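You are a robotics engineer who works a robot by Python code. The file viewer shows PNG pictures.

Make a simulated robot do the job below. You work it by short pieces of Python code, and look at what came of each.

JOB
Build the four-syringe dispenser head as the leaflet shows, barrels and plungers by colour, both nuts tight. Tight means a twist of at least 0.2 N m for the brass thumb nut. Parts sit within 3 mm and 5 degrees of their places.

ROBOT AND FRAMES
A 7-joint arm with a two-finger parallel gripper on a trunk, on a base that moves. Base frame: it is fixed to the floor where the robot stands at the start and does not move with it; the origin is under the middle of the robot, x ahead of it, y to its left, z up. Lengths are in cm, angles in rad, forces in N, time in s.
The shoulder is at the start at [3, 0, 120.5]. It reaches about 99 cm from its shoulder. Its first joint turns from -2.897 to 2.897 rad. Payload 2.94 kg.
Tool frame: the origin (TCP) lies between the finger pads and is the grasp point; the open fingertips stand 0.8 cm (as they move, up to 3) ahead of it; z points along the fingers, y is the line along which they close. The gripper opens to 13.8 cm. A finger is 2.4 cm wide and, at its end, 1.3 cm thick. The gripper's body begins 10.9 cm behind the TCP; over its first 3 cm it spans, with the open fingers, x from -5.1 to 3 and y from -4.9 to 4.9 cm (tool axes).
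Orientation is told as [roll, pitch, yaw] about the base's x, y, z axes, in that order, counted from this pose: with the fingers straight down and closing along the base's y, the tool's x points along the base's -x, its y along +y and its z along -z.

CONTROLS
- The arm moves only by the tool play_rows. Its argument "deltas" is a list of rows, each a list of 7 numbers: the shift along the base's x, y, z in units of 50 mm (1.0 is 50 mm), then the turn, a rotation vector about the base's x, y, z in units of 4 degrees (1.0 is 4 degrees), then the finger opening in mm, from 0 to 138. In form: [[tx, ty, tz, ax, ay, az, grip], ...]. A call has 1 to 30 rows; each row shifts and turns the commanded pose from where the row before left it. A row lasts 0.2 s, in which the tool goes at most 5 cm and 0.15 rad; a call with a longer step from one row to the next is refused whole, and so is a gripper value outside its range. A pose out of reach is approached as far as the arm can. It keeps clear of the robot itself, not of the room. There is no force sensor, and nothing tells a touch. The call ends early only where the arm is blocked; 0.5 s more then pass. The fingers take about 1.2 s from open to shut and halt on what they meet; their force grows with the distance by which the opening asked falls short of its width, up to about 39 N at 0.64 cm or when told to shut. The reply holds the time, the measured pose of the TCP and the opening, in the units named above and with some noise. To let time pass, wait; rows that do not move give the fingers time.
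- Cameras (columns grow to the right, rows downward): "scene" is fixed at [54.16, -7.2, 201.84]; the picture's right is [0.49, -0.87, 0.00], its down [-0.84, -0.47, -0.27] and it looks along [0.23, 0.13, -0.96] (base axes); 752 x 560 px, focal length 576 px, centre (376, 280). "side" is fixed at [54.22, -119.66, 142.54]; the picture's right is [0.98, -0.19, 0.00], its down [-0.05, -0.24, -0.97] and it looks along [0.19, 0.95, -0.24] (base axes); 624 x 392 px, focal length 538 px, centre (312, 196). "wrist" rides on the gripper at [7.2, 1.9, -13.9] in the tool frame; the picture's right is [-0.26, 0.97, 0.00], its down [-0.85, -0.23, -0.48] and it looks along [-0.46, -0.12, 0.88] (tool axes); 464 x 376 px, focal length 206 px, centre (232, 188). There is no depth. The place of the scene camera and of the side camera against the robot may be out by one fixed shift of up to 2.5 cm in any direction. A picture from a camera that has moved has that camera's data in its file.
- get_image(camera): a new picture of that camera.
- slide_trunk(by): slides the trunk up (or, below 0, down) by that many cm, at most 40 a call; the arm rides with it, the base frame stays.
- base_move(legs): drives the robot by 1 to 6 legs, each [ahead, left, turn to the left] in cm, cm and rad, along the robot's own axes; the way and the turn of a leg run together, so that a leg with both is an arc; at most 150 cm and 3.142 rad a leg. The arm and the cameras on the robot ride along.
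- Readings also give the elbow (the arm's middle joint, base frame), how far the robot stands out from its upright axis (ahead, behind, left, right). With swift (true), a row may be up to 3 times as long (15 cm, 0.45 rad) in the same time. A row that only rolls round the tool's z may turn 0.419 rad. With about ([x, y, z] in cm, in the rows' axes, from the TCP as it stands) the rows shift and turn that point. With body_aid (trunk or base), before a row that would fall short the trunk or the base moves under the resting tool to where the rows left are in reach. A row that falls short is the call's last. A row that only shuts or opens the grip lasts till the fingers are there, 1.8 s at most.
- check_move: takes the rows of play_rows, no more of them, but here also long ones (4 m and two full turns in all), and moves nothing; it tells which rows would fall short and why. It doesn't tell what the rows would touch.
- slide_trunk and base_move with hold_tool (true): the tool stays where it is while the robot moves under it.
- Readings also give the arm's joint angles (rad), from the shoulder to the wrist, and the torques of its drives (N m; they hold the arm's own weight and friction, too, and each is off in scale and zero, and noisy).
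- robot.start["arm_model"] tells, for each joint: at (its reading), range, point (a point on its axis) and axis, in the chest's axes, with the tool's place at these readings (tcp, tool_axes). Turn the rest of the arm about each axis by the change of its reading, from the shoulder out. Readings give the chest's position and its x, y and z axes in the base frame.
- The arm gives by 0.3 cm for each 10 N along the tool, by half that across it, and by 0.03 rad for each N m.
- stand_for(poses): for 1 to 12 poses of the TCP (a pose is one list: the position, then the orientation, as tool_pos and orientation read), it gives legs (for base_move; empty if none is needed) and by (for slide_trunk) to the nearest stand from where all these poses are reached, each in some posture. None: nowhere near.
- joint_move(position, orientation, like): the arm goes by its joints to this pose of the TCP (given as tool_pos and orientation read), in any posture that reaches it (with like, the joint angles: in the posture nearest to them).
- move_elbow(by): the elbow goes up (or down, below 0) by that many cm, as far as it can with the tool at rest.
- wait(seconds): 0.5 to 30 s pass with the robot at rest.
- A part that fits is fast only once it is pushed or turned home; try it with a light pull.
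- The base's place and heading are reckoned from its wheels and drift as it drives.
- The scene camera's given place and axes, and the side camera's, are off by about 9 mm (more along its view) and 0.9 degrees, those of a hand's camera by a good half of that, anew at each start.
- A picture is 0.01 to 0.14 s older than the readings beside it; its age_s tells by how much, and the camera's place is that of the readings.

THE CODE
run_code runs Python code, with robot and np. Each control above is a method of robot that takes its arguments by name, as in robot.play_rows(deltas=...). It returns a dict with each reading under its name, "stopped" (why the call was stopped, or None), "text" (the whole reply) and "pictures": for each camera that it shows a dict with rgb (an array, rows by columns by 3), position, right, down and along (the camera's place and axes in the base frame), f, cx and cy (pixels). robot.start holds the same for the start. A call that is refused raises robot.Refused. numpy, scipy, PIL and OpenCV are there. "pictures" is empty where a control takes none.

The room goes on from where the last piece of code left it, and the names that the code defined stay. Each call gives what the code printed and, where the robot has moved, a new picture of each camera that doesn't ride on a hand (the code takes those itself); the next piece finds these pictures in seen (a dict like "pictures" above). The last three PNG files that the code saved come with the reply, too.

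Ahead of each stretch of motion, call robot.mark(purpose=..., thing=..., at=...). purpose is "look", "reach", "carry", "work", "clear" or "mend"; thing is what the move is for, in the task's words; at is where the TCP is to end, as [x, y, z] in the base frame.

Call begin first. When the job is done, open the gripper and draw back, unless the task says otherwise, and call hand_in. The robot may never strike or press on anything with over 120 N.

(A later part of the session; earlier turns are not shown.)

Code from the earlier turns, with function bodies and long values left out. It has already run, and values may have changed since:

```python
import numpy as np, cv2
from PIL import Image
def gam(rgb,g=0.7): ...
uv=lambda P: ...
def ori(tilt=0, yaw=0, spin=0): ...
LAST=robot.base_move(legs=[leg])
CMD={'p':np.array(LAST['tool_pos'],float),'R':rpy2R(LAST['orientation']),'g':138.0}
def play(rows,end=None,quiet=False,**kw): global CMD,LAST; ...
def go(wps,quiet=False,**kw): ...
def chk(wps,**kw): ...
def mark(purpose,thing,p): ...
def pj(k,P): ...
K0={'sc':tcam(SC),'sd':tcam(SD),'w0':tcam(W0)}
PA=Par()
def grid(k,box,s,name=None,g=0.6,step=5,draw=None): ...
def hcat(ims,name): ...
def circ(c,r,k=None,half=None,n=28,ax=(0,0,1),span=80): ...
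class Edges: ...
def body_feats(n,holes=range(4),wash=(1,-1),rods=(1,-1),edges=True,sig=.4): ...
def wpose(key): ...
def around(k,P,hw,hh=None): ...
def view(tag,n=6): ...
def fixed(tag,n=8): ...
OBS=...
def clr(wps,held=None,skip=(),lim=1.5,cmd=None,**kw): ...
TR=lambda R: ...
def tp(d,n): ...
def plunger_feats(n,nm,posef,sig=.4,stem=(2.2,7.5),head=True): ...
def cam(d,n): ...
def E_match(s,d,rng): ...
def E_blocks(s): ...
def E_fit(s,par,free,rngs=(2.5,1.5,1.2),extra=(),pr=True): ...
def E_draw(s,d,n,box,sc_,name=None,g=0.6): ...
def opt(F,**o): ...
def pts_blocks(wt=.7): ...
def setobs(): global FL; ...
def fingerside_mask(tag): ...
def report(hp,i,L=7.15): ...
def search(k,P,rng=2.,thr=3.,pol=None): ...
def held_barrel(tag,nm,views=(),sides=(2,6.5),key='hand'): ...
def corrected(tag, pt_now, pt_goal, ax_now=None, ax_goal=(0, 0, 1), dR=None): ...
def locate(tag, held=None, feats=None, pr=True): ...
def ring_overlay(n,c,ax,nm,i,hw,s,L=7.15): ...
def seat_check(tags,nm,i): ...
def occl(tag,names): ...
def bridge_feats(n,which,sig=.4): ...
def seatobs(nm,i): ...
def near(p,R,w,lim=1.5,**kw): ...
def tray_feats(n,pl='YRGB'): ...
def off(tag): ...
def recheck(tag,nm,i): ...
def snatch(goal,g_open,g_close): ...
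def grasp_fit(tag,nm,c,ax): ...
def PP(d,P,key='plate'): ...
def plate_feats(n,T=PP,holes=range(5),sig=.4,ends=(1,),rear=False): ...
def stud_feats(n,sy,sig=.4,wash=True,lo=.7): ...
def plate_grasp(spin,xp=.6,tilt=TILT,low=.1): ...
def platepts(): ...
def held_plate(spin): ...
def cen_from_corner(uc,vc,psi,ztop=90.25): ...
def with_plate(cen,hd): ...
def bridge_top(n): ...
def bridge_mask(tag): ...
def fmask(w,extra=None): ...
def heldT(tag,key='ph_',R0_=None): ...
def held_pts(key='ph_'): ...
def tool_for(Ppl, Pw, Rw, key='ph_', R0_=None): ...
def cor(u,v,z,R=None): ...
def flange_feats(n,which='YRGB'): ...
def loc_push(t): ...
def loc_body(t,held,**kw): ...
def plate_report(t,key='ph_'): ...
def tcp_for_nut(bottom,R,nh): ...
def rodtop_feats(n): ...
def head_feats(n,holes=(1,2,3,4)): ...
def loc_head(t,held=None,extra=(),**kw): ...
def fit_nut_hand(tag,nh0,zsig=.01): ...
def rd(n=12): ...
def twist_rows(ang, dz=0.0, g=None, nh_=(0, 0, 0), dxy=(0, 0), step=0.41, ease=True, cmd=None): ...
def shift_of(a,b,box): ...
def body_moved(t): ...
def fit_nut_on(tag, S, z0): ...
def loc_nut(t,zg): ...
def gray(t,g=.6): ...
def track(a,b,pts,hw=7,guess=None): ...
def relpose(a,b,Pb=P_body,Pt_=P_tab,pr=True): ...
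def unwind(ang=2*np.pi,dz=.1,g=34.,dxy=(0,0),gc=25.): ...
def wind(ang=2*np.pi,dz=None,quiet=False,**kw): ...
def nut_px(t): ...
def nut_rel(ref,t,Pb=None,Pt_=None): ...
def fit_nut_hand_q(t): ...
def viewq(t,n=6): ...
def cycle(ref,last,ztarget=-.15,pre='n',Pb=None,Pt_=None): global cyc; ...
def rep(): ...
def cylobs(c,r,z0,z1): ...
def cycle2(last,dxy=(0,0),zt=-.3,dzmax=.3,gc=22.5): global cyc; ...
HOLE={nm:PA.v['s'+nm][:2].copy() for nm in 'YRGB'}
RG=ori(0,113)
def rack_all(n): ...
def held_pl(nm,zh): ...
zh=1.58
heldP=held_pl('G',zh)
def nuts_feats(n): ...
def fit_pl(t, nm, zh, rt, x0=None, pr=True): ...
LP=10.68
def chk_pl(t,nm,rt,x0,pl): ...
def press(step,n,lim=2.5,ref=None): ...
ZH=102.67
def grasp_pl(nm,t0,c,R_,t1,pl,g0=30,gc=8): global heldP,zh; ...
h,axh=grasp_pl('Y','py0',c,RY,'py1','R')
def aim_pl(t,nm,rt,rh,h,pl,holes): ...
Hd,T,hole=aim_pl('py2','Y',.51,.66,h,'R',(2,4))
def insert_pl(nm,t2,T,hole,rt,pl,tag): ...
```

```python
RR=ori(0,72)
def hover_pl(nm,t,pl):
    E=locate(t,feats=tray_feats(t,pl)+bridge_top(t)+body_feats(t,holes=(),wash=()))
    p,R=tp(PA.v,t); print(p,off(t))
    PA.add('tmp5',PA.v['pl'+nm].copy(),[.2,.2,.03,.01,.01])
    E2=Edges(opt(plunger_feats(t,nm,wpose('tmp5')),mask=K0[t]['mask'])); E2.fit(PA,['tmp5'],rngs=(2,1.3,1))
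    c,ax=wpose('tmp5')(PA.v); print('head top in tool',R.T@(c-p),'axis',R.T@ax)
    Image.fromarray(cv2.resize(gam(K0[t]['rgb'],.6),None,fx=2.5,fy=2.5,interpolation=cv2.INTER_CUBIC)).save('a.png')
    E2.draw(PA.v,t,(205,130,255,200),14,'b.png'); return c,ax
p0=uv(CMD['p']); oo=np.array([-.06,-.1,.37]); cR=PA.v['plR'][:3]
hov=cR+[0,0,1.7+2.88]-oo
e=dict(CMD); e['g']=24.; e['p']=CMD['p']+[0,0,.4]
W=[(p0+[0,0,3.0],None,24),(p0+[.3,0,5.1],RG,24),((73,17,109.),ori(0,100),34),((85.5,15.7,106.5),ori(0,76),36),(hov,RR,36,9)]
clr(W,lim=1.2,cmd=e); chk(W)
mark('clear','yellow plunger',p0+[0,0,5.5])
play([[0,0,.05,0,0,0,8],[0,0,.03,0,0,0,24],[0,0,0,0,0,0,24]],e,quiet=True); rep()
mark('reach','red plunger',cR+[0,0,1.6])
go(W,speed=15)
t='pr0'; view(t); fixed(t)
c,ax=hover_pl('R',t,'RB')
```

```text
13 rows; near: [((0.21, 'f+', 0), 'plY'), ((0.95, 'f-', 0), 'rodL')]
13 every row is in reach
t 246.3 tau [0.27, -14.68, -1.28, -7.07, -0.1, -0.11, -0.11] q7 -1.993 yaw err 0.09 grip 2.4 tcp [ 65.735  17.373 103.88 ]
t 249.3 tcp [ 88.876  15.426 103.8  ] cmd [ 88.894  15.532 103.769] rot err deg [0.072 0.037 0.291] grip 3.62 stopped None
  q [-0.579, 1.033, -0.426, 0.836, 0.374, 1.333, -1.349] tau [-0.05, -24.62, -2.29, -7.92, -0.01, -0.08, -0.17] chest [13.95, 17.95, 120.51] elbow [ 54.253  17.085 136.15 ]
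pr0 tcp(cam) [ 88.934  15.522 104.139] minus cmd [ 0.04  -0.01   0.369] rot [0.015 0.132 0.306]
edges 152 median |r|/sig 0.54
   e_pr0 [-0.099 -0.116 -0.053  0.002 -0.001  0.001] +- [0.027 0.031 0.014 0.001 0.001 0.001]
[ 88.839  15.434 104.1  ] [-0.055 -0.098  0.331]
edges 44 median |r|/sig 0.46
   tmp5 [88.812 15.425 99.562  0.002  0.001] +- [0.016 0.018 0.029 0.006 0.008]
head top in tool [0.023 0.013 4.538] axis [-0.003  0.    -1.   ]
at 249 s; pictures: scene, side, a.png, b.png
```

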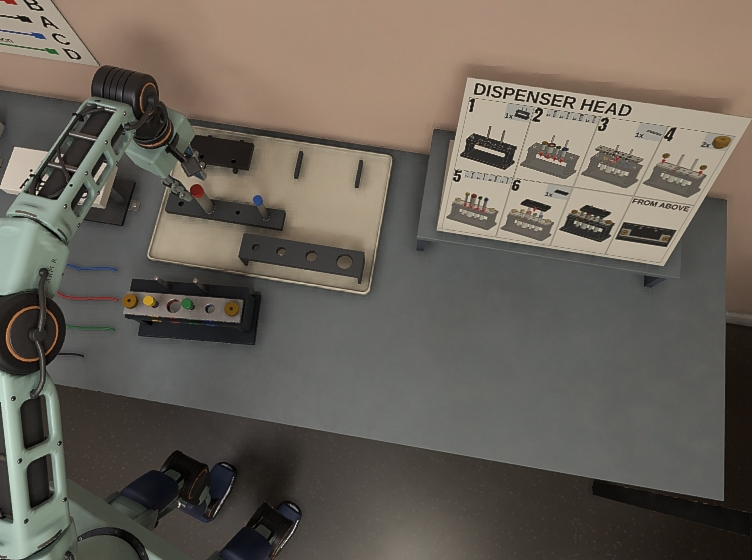

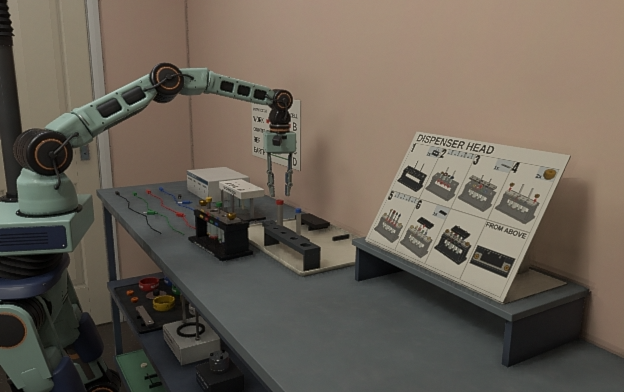

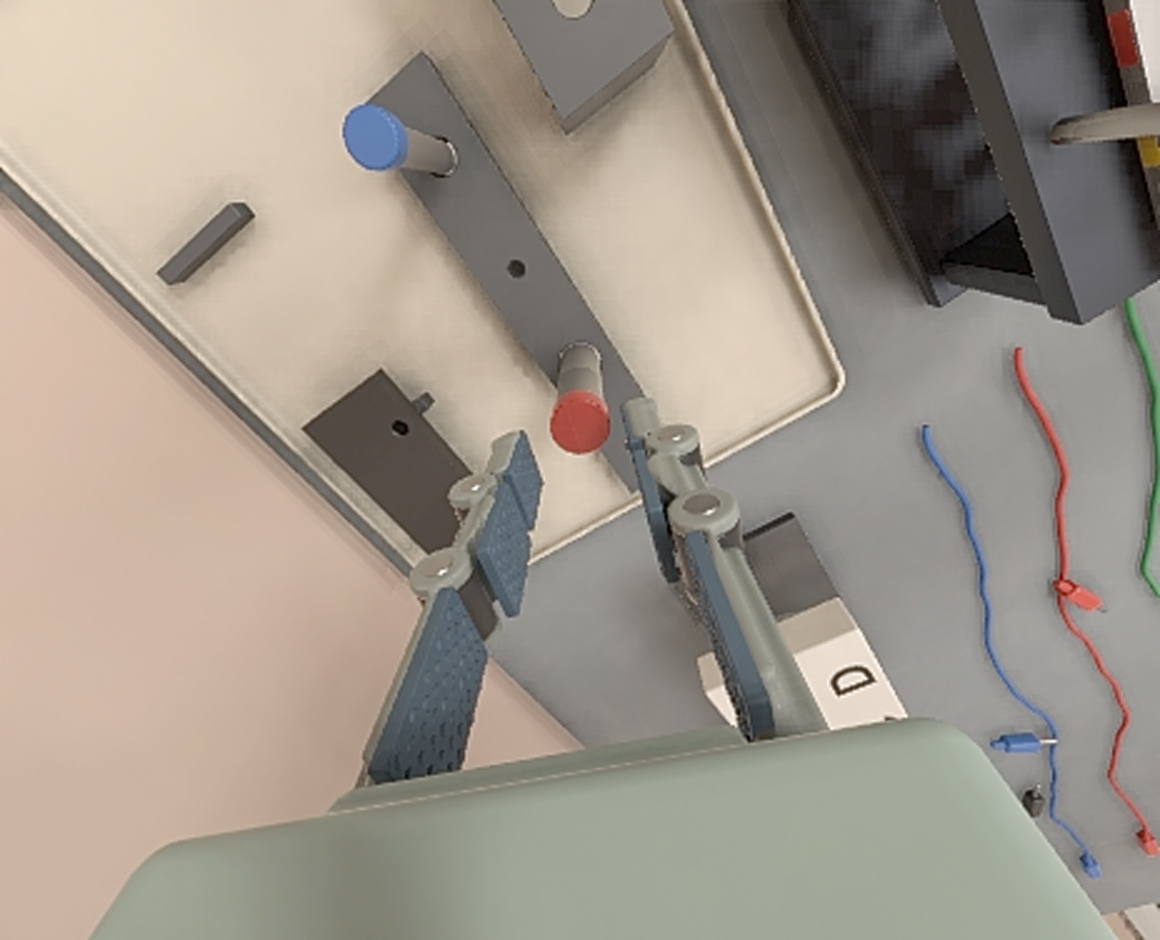

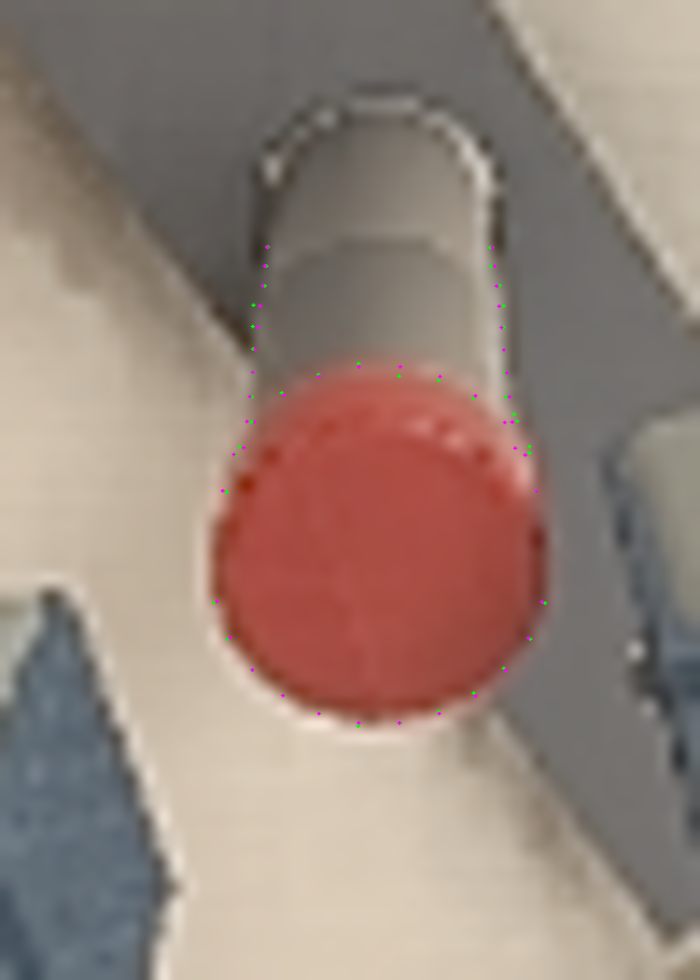

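```python
h,axh=grasp_pl('R','pr0',c,RR,'pr1','B',g0=36,gc=14)
ok=abs(LAST['gripper_width']-2.47)<.17 and np.abs(h[:2]).max()<.2
if ok:
    p0=uv(CMD['p']); oo=np.array([-.06,-.08,.37])
    tgt=np.r_[HOLE['R'],99.4+1.3+LP+zh]-oo
    W=[(p0+[0,0,2.4],None,14,8),((87,15.2,108),RR,14),((78,13.4,113.7),RR,14),((70,13.0,113.7),RR,14),(tgt+[0,0,.4],RR,14,9),(tgt,RR,14,5)]
    clr(W,held=heldP,skip=('plR',),lim=1.6); chk(W)
    mark('carry','red plunger',np.r_[HOLE['R'],ZH+zh])
    go(W,speed=15)
    t='pr2'; view(t); fixed(t)
    Image.fromarray(cv2.resize(gam(K0[t]['rgb'],.7),None,fx=2.5,fy=2.5,interpolation=cv2.INTER_CUBIC)).save('c.png')
    Hd,T,hole=aim_pl('pr2','R',1.13,1.29,h,'B',(4,))
```

```text
t 251.4 tau [-0.05, -23.51, -2.84, -8.34, -0.04, -0.03, -0.18] q7 -1.36 yaw err -0.11 grip 2.47 tcp [ 88.652  15.454 100.72 ]
pr1 tcp(cam) [ 88.798  15.52  101.072] minus cmd [-0.072  0.001  0.241] rot [-0.006  0.194 -0.288]
edges 93 median |r|/sig 0.44
   e_pr1 [-0.017 -0.09  -0.066  0.003 -0.     0.002] +- [0.03  0.032 0.019 0.002 0.001 0.001]
[ 88.773  15.481 101.027] [-0.096 -0.038  0.196]
edges 29 median |r|/sig 0.34
   tmp5 [88.754 15.412 99.556  0.001 -0.005] +- [0.024 0.021 0.029 0.009 0.013]
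head top in tool [ 0.074 -0.009  1.47 ] axis [ 0.002  0.001 -1.   ]
15 rows; near: [((-1.18, 'held', 0), 'prack'), ((-0.01, 'held', 0), 'floor'), ((0.93, 'held', 14), 'plate'), ((1.16, 'held', 12), 'plG'), ((1.24, 'held', 11), 'rodL'), ((1.25, 'held', 14), 'plY')]
15 every row is in reach
t 254.9 tcp [ 66.008  14.091 112.56 ] cmd [ 66.06  13.99 112.48] rot err deg [ 0.108  0.146 -0.11 ] grip 2.47 stopped None
  q [-0.897, 0.284, -0.571, 1.855, 0.176, 1.056, -1.342] tau [-0.12, -12.92, -1.45, -8.2, -0.12, -0.12, -0.11] chest [13.96, 17.96, 120.51] elbow [ 34.125  16.114 154.21 ]
pr2 tcp(cam) [ 66.13   13.956 112.9  ] minus cmd [ 0.07  -0.034  0.42 ] rot [-0.004  0.076 -0.204]
edges 266 median |r|/sig 0.26
   e_pr2 [-0.082 -0.002  0.032  0.002  0.001  0.   ] +- [0.028 0.035 0.044 0.001 0.001 0.001]
[ 66.036  13.987 112.943] [-0.023 -0.003  0.463]
edges 35 median |r|/sig 0.35
   ph4 [ 0.061 -0.001  0.023 -0.083] +- [0.015 0.024 0.024 0.022]
edges 14 median |r|/sig 0.58
   tmp [65.999 13.918 99.4  ] +- [0.02  0.024 0.01 ]
   tr [1.27] +- [0.017]
head-bore [0.015 0.021] tip [ 66.083  13.964 100.793] tip-hole [0.084 0.046 1.393] tip-bore [0.084 0.054]
at 255 s; pictures: scene, side, c.png, a.png, b.png
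```

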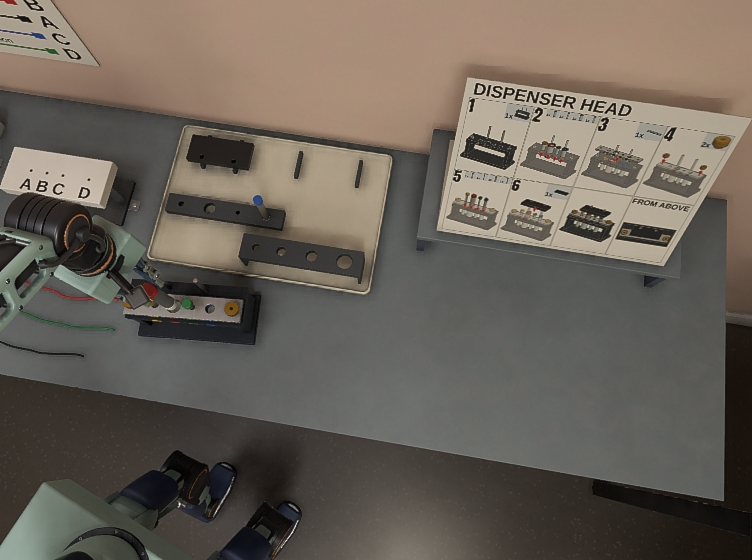

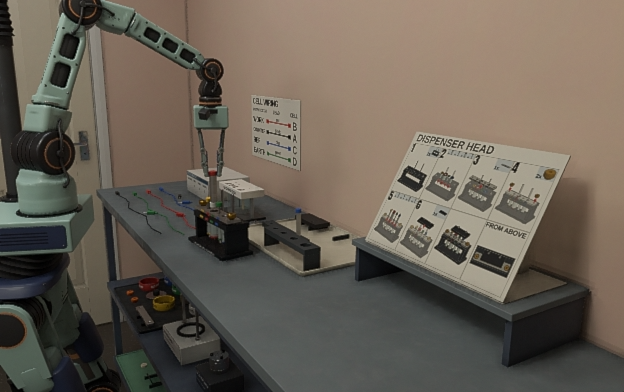

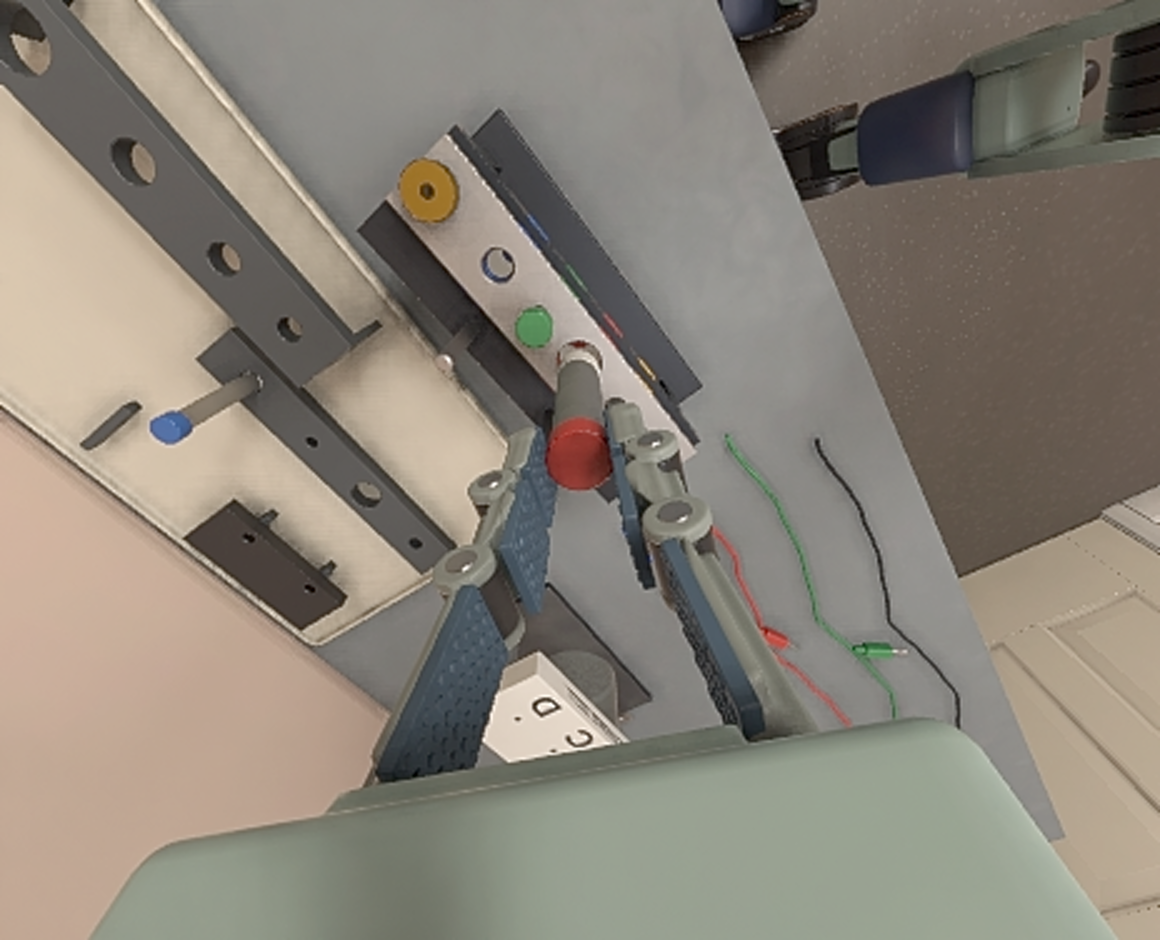

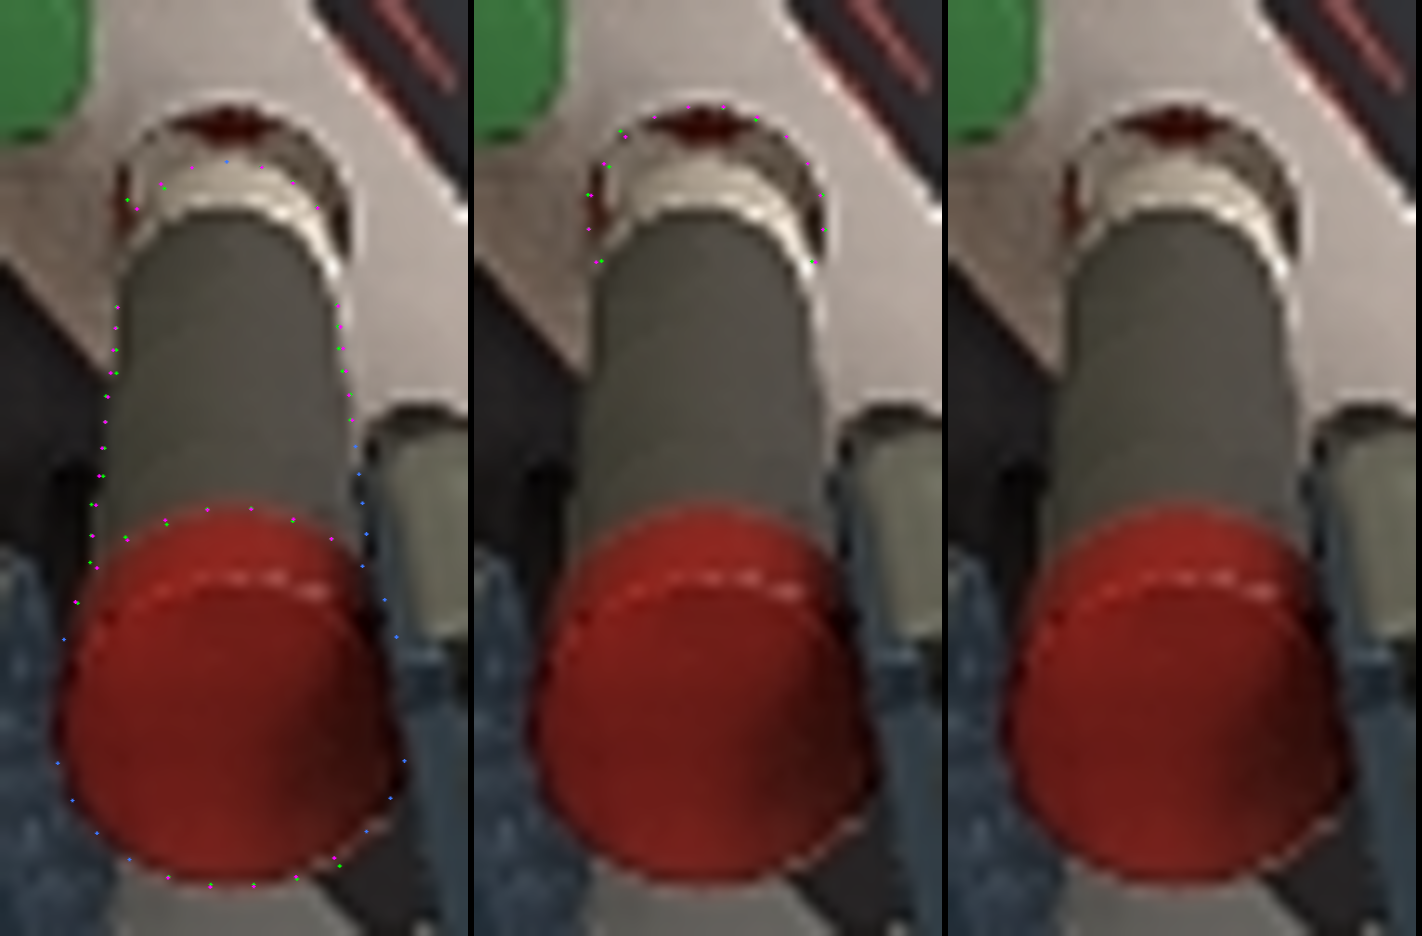

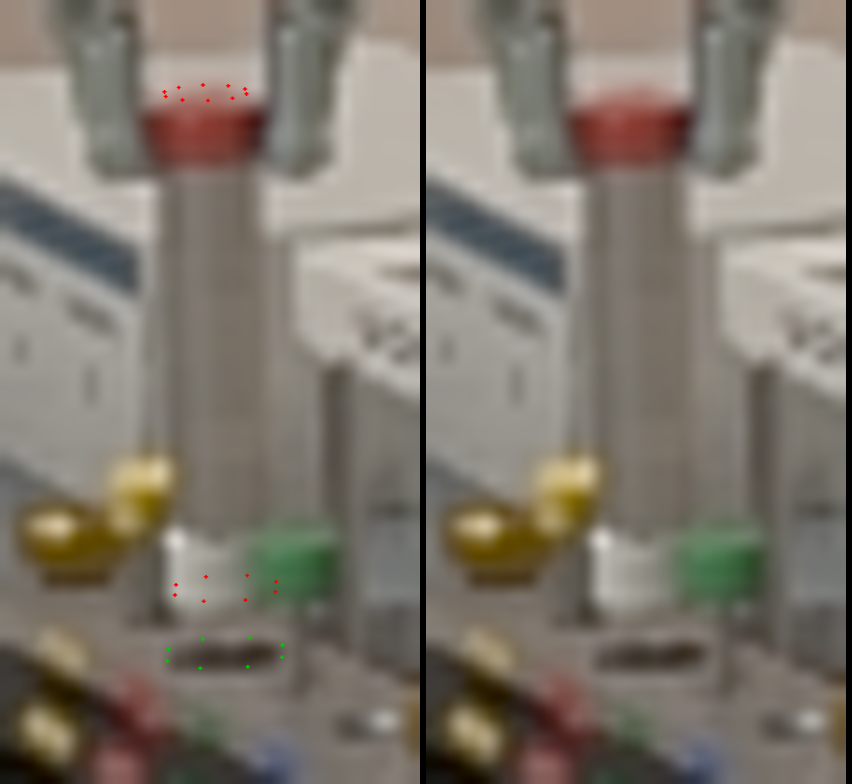

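```python
zh=1.6; heldP=held_pl('R',zh)
E2,Hd,T=fit_pl('pr2','R',zh,1.13,[0,0,0,-.05]); print(T-hole)
insert_pl('R','pr2',T,hole,1.13,'B','pr')
```

```text
edges 35 median |r|/sig 0.32
   ph4 [ 0.012 -0.034 -0.013 -0.087] +- [0.015 0.024 0.024 0.022]
[0.098 0.079 1.263]
t 256.5 tcp [ 65.993  13.99  109.91 ] cmd [ 65.962  13.907 110.017] rot err deg [ 0.108  0.146 -0.11 ] grip 2.47 stopped None
  q [-0.88, 0.318, -0.555, 1.895, 0.199, 0.988, -1.363] tau [-0.1, -13.98, -1.75, -8.18, -0.18, -0.1, -0.1] chest [13.95, 17.96, 120.51] elbow [ 35.001  16.647 153.72 ]
pr3 tcp(cam) [ 66.093  13.8   110.267] minus cmd [ 0.131 -0.107  0.25 ] rot [ 0.109  0.152 -0.165]
edges 229 median |r|/sig 0.24
   e_pr3 [-0.163  0.032  0.104  0.003 -0.    -0.001] +- [0.025 0.033 0.043 0.001 0.001 0.001]
tcp [ 65.936  13.873 110.393] off [-0.026 -0.034  0.376]
edges 29 median |r|/sig 0.4
   ph4 [-0.005 -0.028  0.03  -0.069] +- [0.016 0.025 0.088 0.039]
head-bore [-0.04  -0.034] z 108.79264397140952 tip-bore [-0.038 -0.027] z 98.11264604658615
[(1.01, 'f-', 'plG'), (1.03, 'f+', 'plY'), (1.11, 'f-', 'rodL')]
t 258.7 tcp [ 65.98   13.867 103.94 ] cmd [ 65.989  13.933 103.594] rot err deg [ 0.108  0.146 -0.11 ] grip 2.47 stopped None
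  q [-0.855, 0.421, -0.536, 1.96, 0.286, 0.84, -1.435] tau [0.21, -10.42, -1.04, -5.38, 0.05, -0.19, -0.2] chest [13.9, 17.93, 120.54] elbow [ 38.152  17.819 152.14 ]
pr4 tcp(cam) [ 66.114  13.919 104.112] minus cmd [ 0.125 -0.014  0.518] rot [ 0.173  0.184 -0.259]
edges 198 median |r|/sig 0.34
   e_pr4 [-0.214 -0.052  0.161 -0.    -0.002  0.003] +- [0.016 0.022 0.031 0.001 0.001 0.001]
tcp [ 65.913  13.874 104.28 ] off [-0.076 -0.059  0.686]
edges 14 median |r|/sig 0.38
   ph4 [ 0.001 -0.025 -0.006 -0.092] +- [0.016 0.027 0.1   0.1  ]
head-bore [-0.064 -0.04 ] z 102.68018426290816 tip-bore [-0.01  -0.026] z 92.00033222497221
at 259 s; pictures: scene, side, a.png
```

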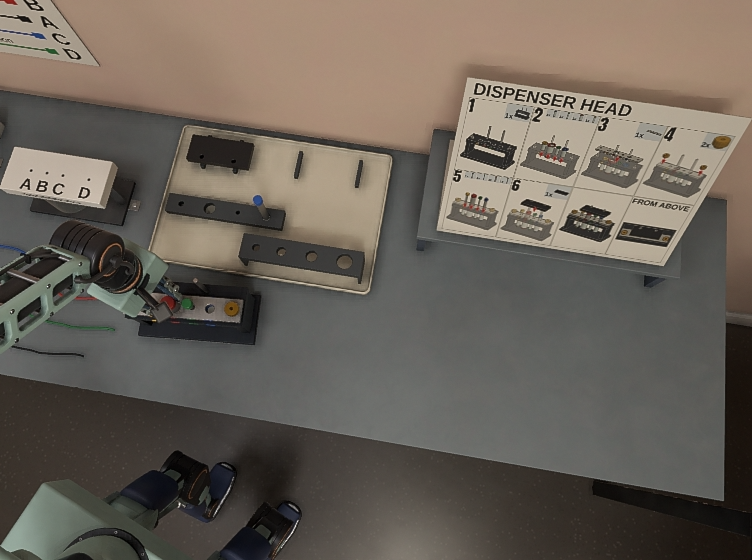

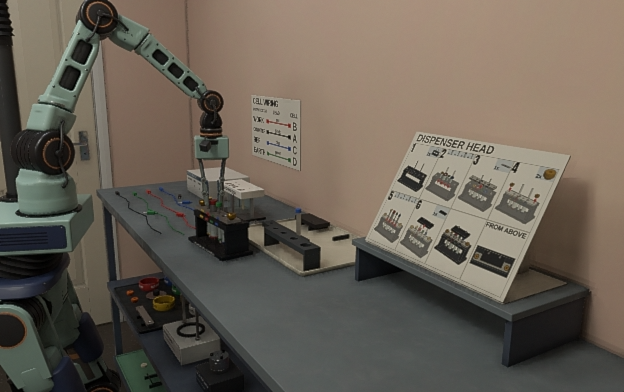

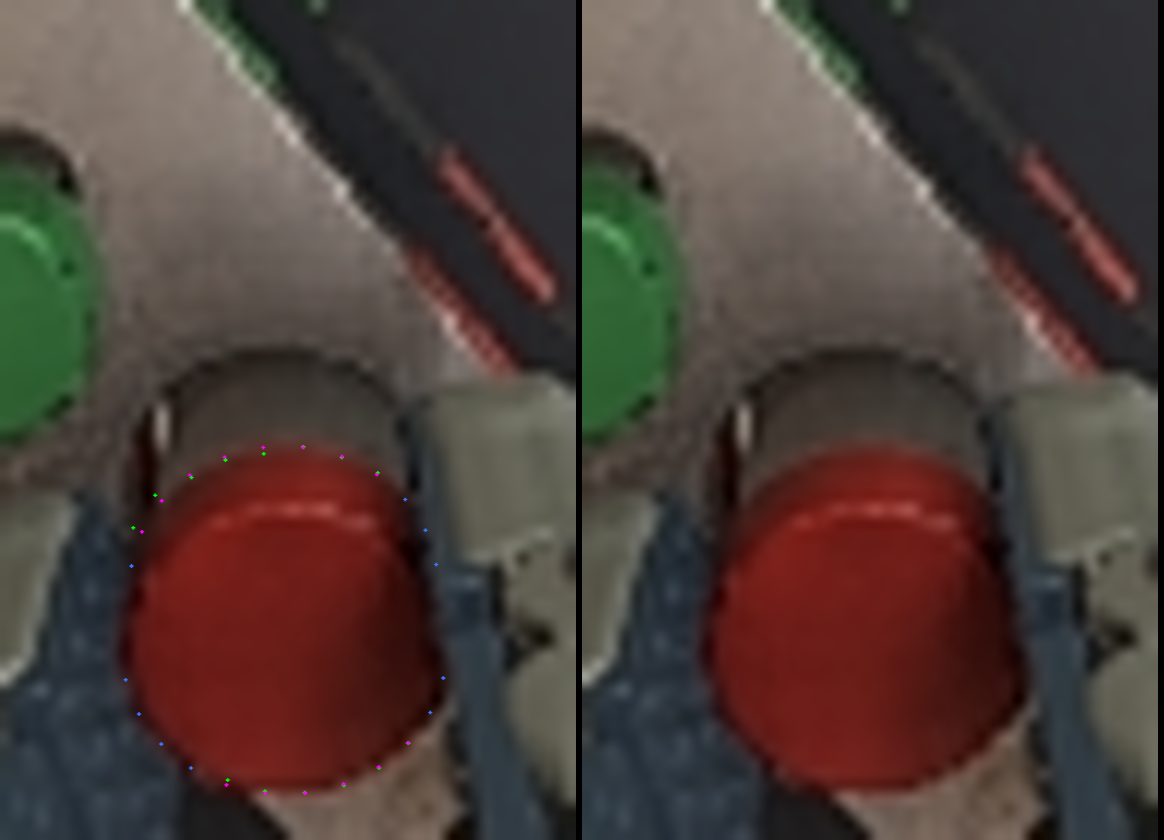

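```python
OBS['plR']=cylobs(HOLE['R'],1.25,99.4,ZH)
p0=uv(CMD['p']); oo=np.array([-.07,-.09,.33]); cB=PA.v['plB'][:3]
hov=cB+[0,0,1.7+2.88]-oo
e=dict(CMD); e['g']=31.; e['p']=CMD['p']+[0,0,.3]
W=[(p0+[0,0,3.0],None,31),(p0+[.3,-.1,5.1],RR,31),((73,10.7,109.),RR,31),((85.5,4.8,106.5),RR,31),(hov,RR,31,9)]
clr(W,lim=1.2,cmd=e); chk(W)
mark('clear','red plunger',p0+[0,0,5.5])
play([[0,0,.04,0,0,0,14],[0,0,.02,0,0,0,31],[0,0,0,0,0,0,31]],e,quiet=True); rep()
mark('reach','blue plunger',cB+[0,0,1.6])
go(W,speed=15)
t='pb0'; view(t); fixed(t)
c,ax=hover_pl('B',t,'B')
```

```text
14 rows; near: [((0.28, 'f-', 0), 'plR'), ((1.01, 'f+', 0), 'plY'), ((1.05, 'f-', 0), 'plG'), ((1.08, 'f-', 0), 'rodL')]
14 every row is in reach
t 259.7 tau [-0.35, -14.21, -2.07, -6.68, -0.08, 0.03, -0.06] q7 -1.435 yaw err -0.11 grip 3.14 tcp [ 65.967  13.861 103.92 ]
t 263.0 tcp [ 88.788   3.527 103.88 ] cmd [ 88.908   3.528 103.768] rot err deg [ 0.126  0.2   -0.11 ] grip 3.14 stopped None
  q [-0.412, 1.054, -0.471, 0.808, 0.417, 1.354, -1.531] tau [0.13, -23.65, -2.07, -8.33, -0.06, 0.06, -0.11] chest [14.11, 17.94, 120.66] elbow [ 55.157  11.764 135.99 ]
pb0 tcp(cam) [ 88.874   3.581 104.218] minus cmd [-0.033  0.053  0.45 ] rot [ 0.056  0.198 -0.16 ]
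edges 135 median |r|/sig 0.69
   e_pb0 [-0.211 -0.073 -0.026 -0.    -0.002 -0.002] +- [0.033 0.028 0.024 0.001 0.001 0.001]
[ 88.704   3.495 104.199] [-0.203 -0.033  0.431]
edges 44 median |r|/sig 0.29
   tmp5 [88.788  3.415 99.523  0.001  0.003] +- [0.016 0.017 0.03  0.006 0.008]
head top in tool [ 0.051 -0.112  4.676] axis [-0.004  0.002 -1.   ]
at 263 s; pictures: scene, side, a.png, b.png
```

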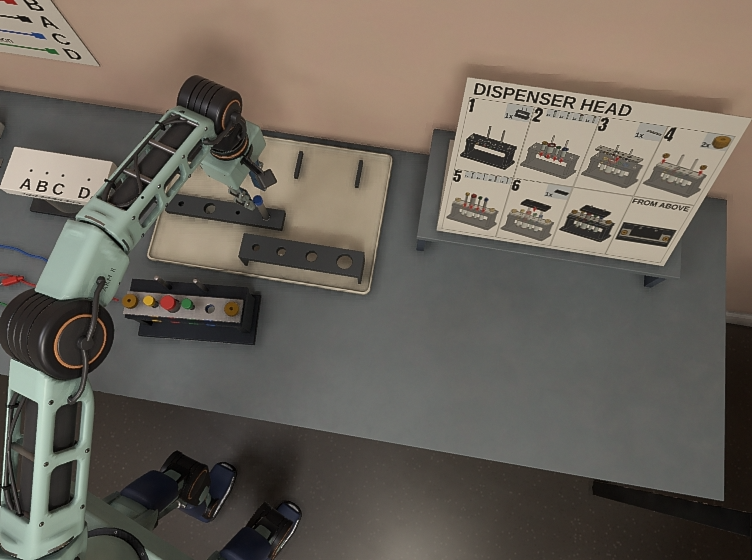

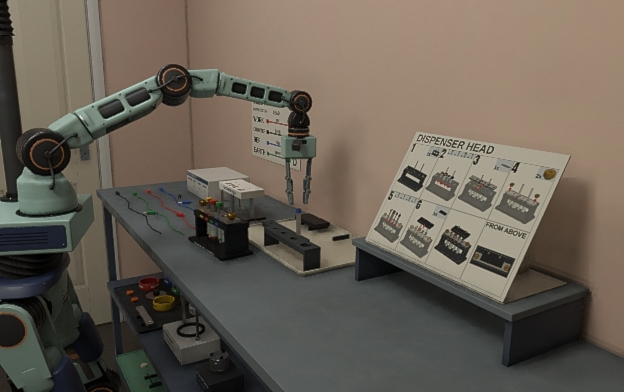

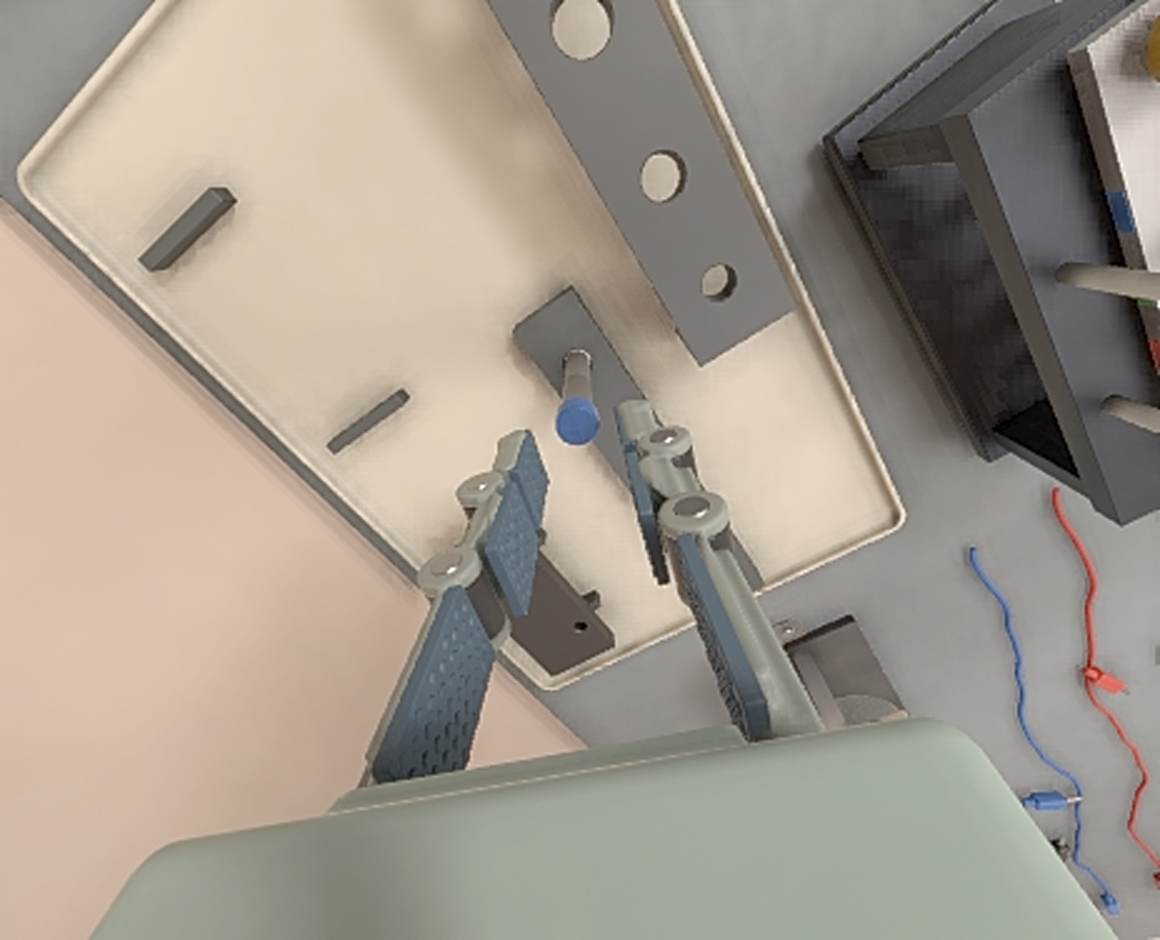

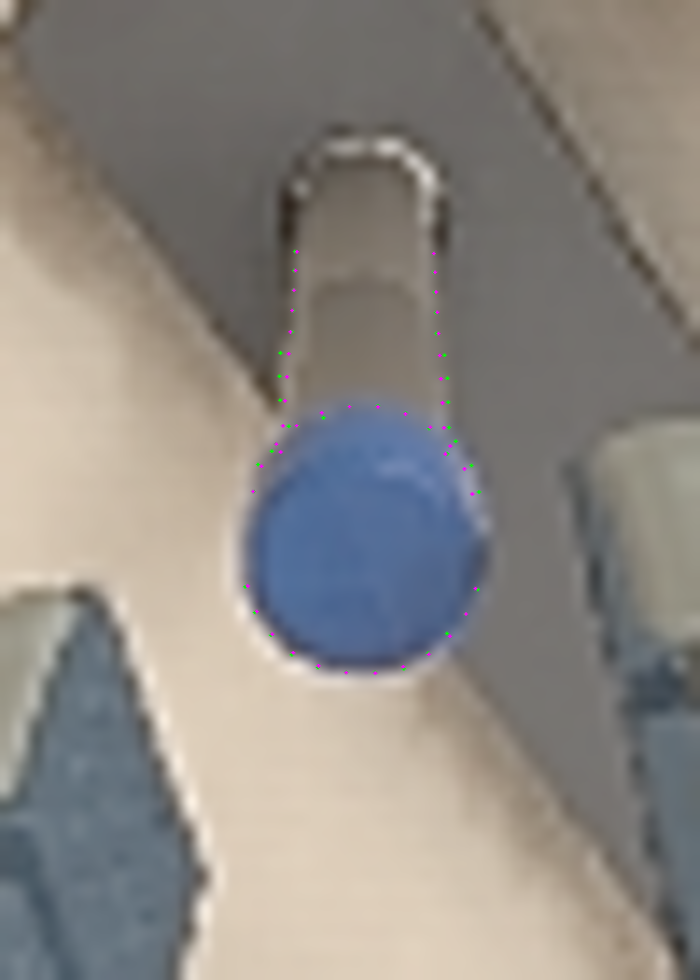

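```python
h,axh=grasp_pl('B','pb0',c,RR,'pb1','',g0=31,gc=8)
ok=abs(LAST['gripper_width']-1.78)<.17 and np.abs(h[:2]).max()<.2
if ok:
    p0=uv(CMD['p']); oo=np.array([-.06,-.06,.38])
    tgt=np.r_[HOLE['B'],99.4+1.3+LP+zh]-oo
    W=[(p0+[0,0,2.4],None,8,8),((87.3,3.7,108.6),RR,8),((78,5.,113.7),RR,8),((70,6.2,113.7),RR,8),(tgt+[0,0,.4],RR,8,9),(tgt,RR,8,5)]
    clr(W,held=heldP,skip=('plB',),lim=2); chk(W)
    mark('carry','blue plunger',np.r_[HOLE['B'],ZH+zh])
    go(W,speed=15)
    t='pb2'; view(t); fixed(t)
    Image.fromarray(cv2.resize(gam(K0[t]['rgb'],.7),None,fx=2.5,fy=2.5,interpolation=cv2.INTER_CUBIC)).save('c.png')
    Hd,T,hole=aim_pl('pb2','B',.70,.86,h,'',())
```

```text
t 265.1 tau [0.11, -24.55, -2.7, -8.28, -0.07, 0.03, -0.12] q7 -1.536 yaw err -0.11 grip 1.8 tcp [ 88.95    3.415 100.85 ]
pb1 tcp(cam) [ 89.043   3.309 101.027] minus cmd [ 0.05  -0.138  0.335] rot [ 0.099  0.133 -0.241]
edges 62 median |r|/sig 0.51
   e_pb1 [-0.049  0.02  -0.091  0.002  0.001  0.001] +- [0.035 0.039 0.024 0.002 0.002 0.001]
[ 88.981   3.358 100.945] [-0.013 -0.089  0.253]
edges 26 median |r|/sig 0.4
   tmp5 [88.998  3.378 99.517  0.011 -0.013] +- [0.029 0.024 0.03  0.011 0.014]
head top in tool [-0.021 -0.016  1.429] axis [ 0.007 -0.011 -1.   ]
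15 rows; near: [((-1.17, 'held', 0), 'prack'), ((-0.11, 'held', 0), 'floor'), ((0.92, 'held', 14), 'plate'), ((1.47, 'held', 13), 'plG'), ((1.71, 'held', 11), 'rodR'), ((1.73, 'held', 14), 'flB'), ((1.98, 'held', 12), 'nut2')]
15 every row is in reach
t 268.6 tcp [ 66.71    7.311 112.41 ] cmd [ 66.723   7.446 112.429] rot err deg [ 0.126  0.2   -0.11 ] grip 1.8 stopped None
  q [-0.754, 0.311, -0.586, 1.831, 0.195, 1.063, -1.506] tau [0.34, -13.08, -1.38, -8.15, -0.02, -0.13, -0.15] chest [14.04, 17.96, 120.44] elbow [ 35.415  14.804 154.04 ]
pb2 tcp(cam) [ 66.736   7.478 112.669] minus cmd [0.014 0.032 0.241] rot [ 0.12   0.278 -0.226]
edges 179 median |r|/sig 0.3
   e_pb2 [-0.07  -0.153  0.159  0.001 -0.001  0.001] +- [0.033 0.046 0.055 0.001 0.001 0.001]
[ 66.681   7.341 112.84 ] [-0.042 -0.105  0.411]
edges 32 median |r|/sig 0.36
   ph4 [-0.022 -0.042 -0.046  0.111] +- [0.016 0.032 0.02  0.023]
edges 14 median |r|/sig 0.41
   tmp [66.606  7.299 99.4  ] +- [0.019 0.024 0.01 ]
   tr [0.884] +- [0.016]
head-bore [ 0.06  -0.033] tip [ 66.547   7.454 100.733] tip-hole [-0.059  0.155  1.333] tip-bore [-0.116  0.068]
at 269 s; pictures: scene, side, c.png, a.png, b.png
```

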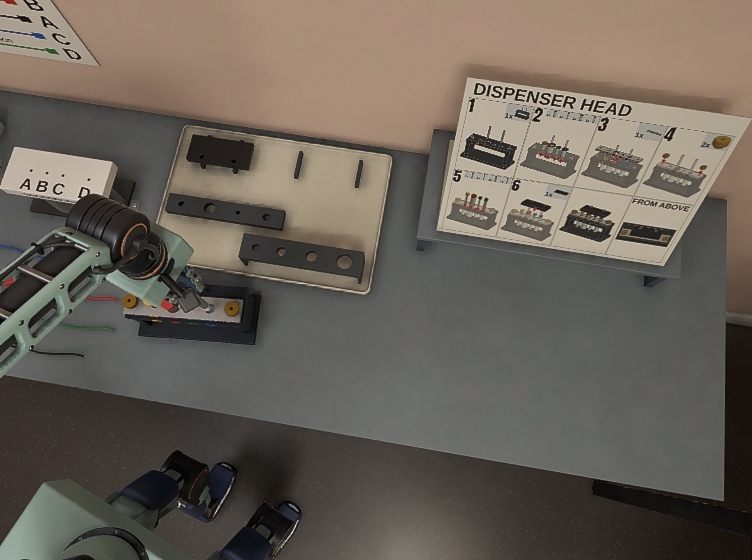

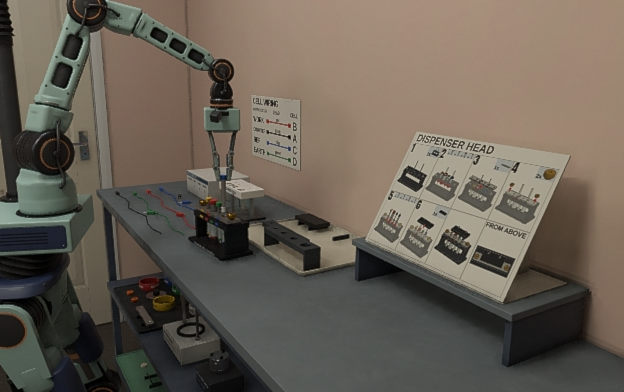

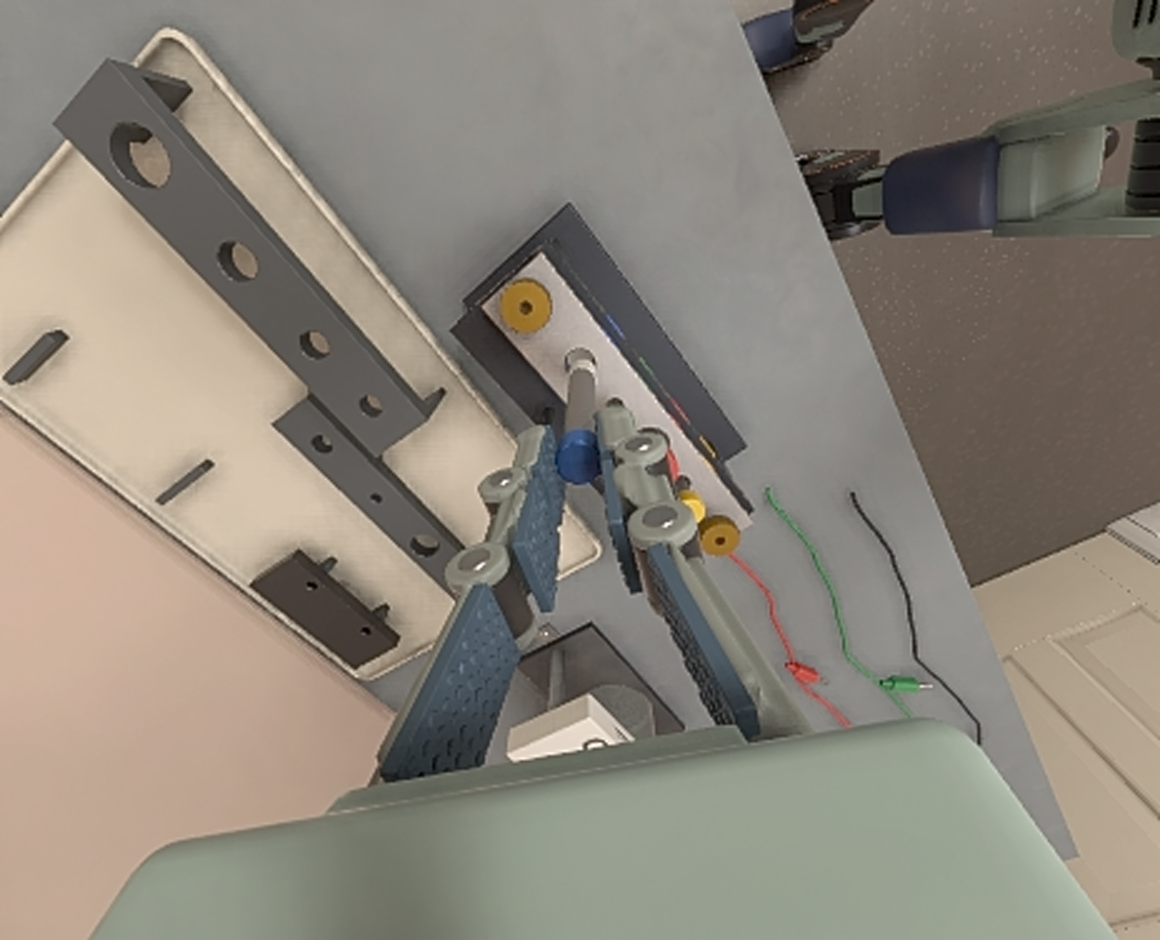

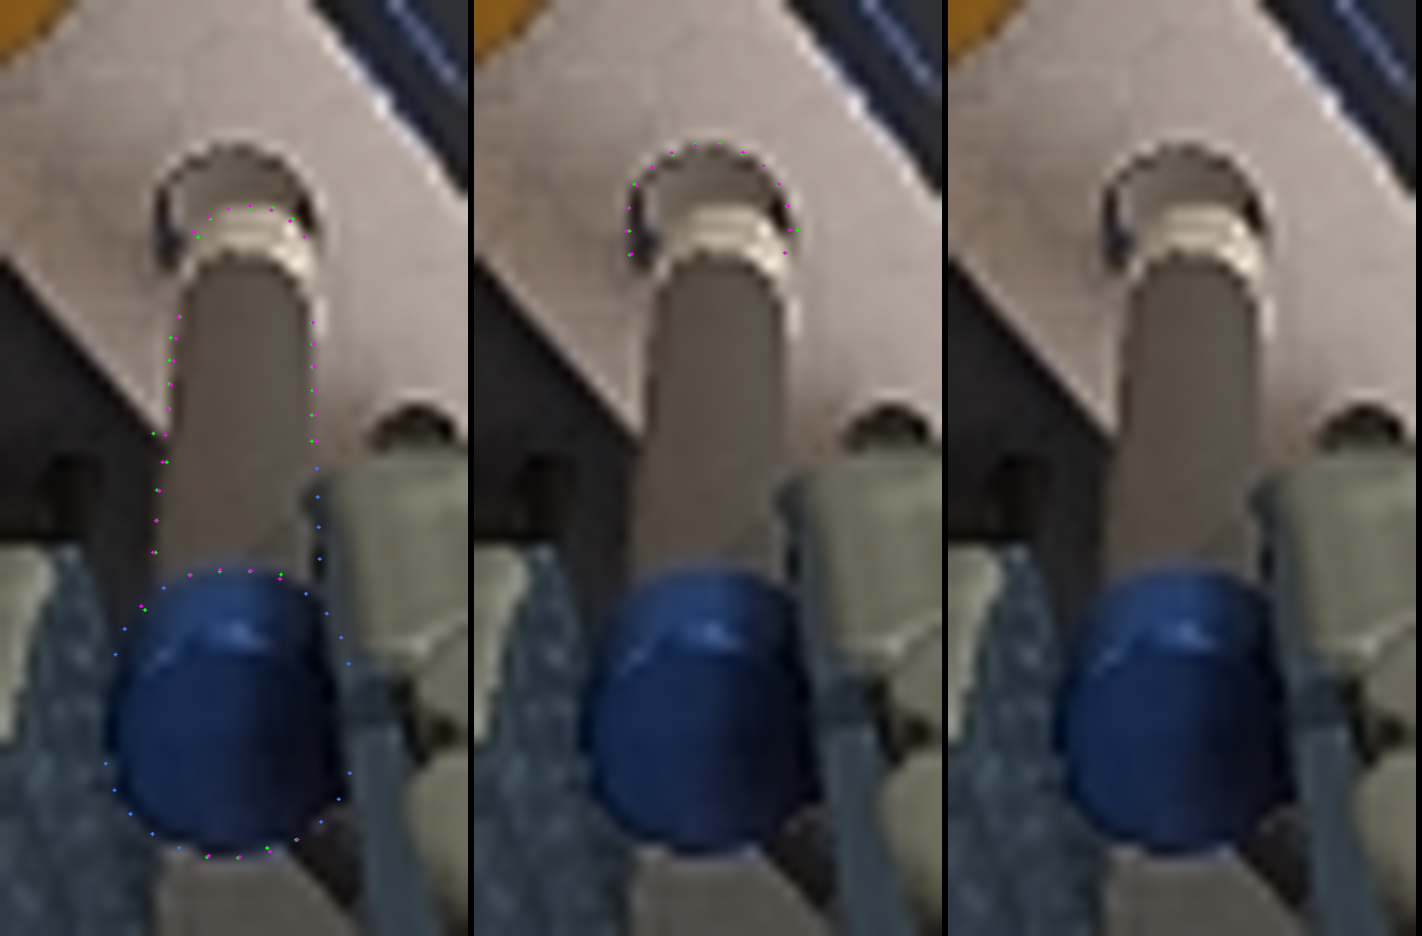

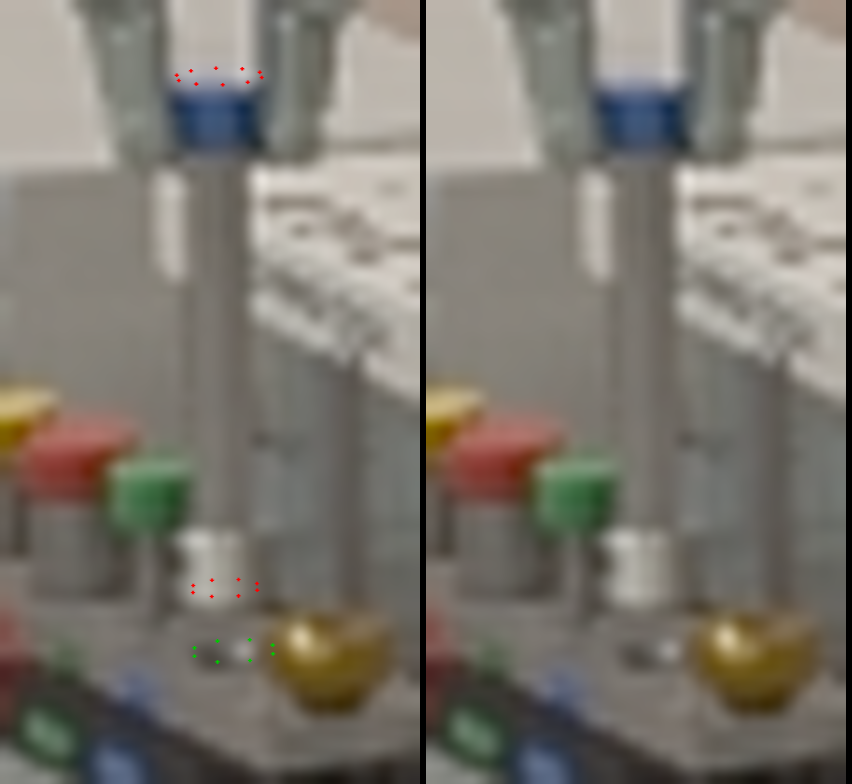

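```python
zh=1.52; heldP=held_pl('B',zh)
E2,Hd,T=fit_pl('pb2','B',zh,.70,[-.03,-.04,-.06,.1]); print(T-hole)
HOLE['B']=.6*hole[:2]+.4*HOLE['B']
axn=(Hd-T)/np.linalg.norm(Hd-T)
_corr=corrected
def corrected_(tag,a,b): return _corr(tag,a,b,ax_now=axn)
corrected=corrected_
try: insert_pl('B','pb2',T,hole,.70,'','pb')
finally: corrected=_corr
```

```text
edges 32 median |r|/sig 0.36
   ph4 [-0.066 -0.058 -0.07   0.106] +- [0.016 0.032 0.02  0.023]
[-0.047  0.177  1.242]
t 270.1 tcp [ 66.549   7.423 110.12 ] cmd [ 66.563   7.385 109.988] rot err deg [-0.    -0.026 -0.281] grip 1.8 stopped None
  q [-0.752, 0.321, -0.574, 1.89, 0.202, 0.969, -1.51] tau [0.16, -13.49, -1.53, -8.19, 0.04, -0.36, -0.17] chest [14.04, 17.96, 120.44] elbow [ 35.997  14.794 153.8  ]
pb3 tcp(cam) [ 66.637   7.353 110.367] minus cmd [ 0.074 -0.032  0.379] rot [ 0.004 -0.048 -0.268]
edges 172 median |r|/sig 0.28
   e_pb3 [-0.086 -0.037  0.063  0.001  0.001  0.002] +- [0.03  0.042 0.054 0.001 0.001 0.001]
tcp [ 66.521   7.342 110.431] off [-0.042 -0.044  0.443]
edges 26 median |r|/sig 0.29
   ph4 [-0.071 -0.037 -0.058  0.086] +- [0.017 0.031 0.092 0.041]
head-bore [-0.024  0.053] z 108.91199479361615 tip-bore [0.046 0.003] z 98.23233839521879
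[(0.9, 'f+', 'plG'), (0.97, 'f-', 'rodR')]
t 272.2 tcp [ 66.488   7.286 103.93 ] cmd [ 66.571   7.336 103.446] rot err deg [ 0.053  0.137 -0.281] grip 1.8 stopped None
  q [-0.691, 0.421, -0.515, 1.957, 0.276, 0.817, -1.573] tau [0.41, -10.99, -1.84, -5.63, -0.14, -0.68, -0.12] chest [14.04, 17.98, 120.54] elbow [ 39.193  15.184 152.32 ]
pb4 tcp(cam) [ 66.624   7.326 104.191] minus cmd [ 0.053 -0.011  0.746] rot [ 0.218  0.057 -0.259]
edges 126 median |r|/sig 0.2
   e_pb4 [-0.096 -0.078  0.055  0.    -0.     0.001] +- [0.022 0.035 0.051 0.001 0.001 0.001]
tcp [ 66.527   7.259 104.251] off [-0.044 -0.077  0.806]
edges 9 median |r|/sig 0.29
   ph4 [-0.069 -0.045 -0.064  0.107] +- [0.017 0.04  0.099 0.1  ]
head-bore [-0.011 -0.029] z 102.73260541042455 tip-bore [ 0.029 -0.029] z 92.05268173914986
at 272 s; pictures: scene, side, a.png
```

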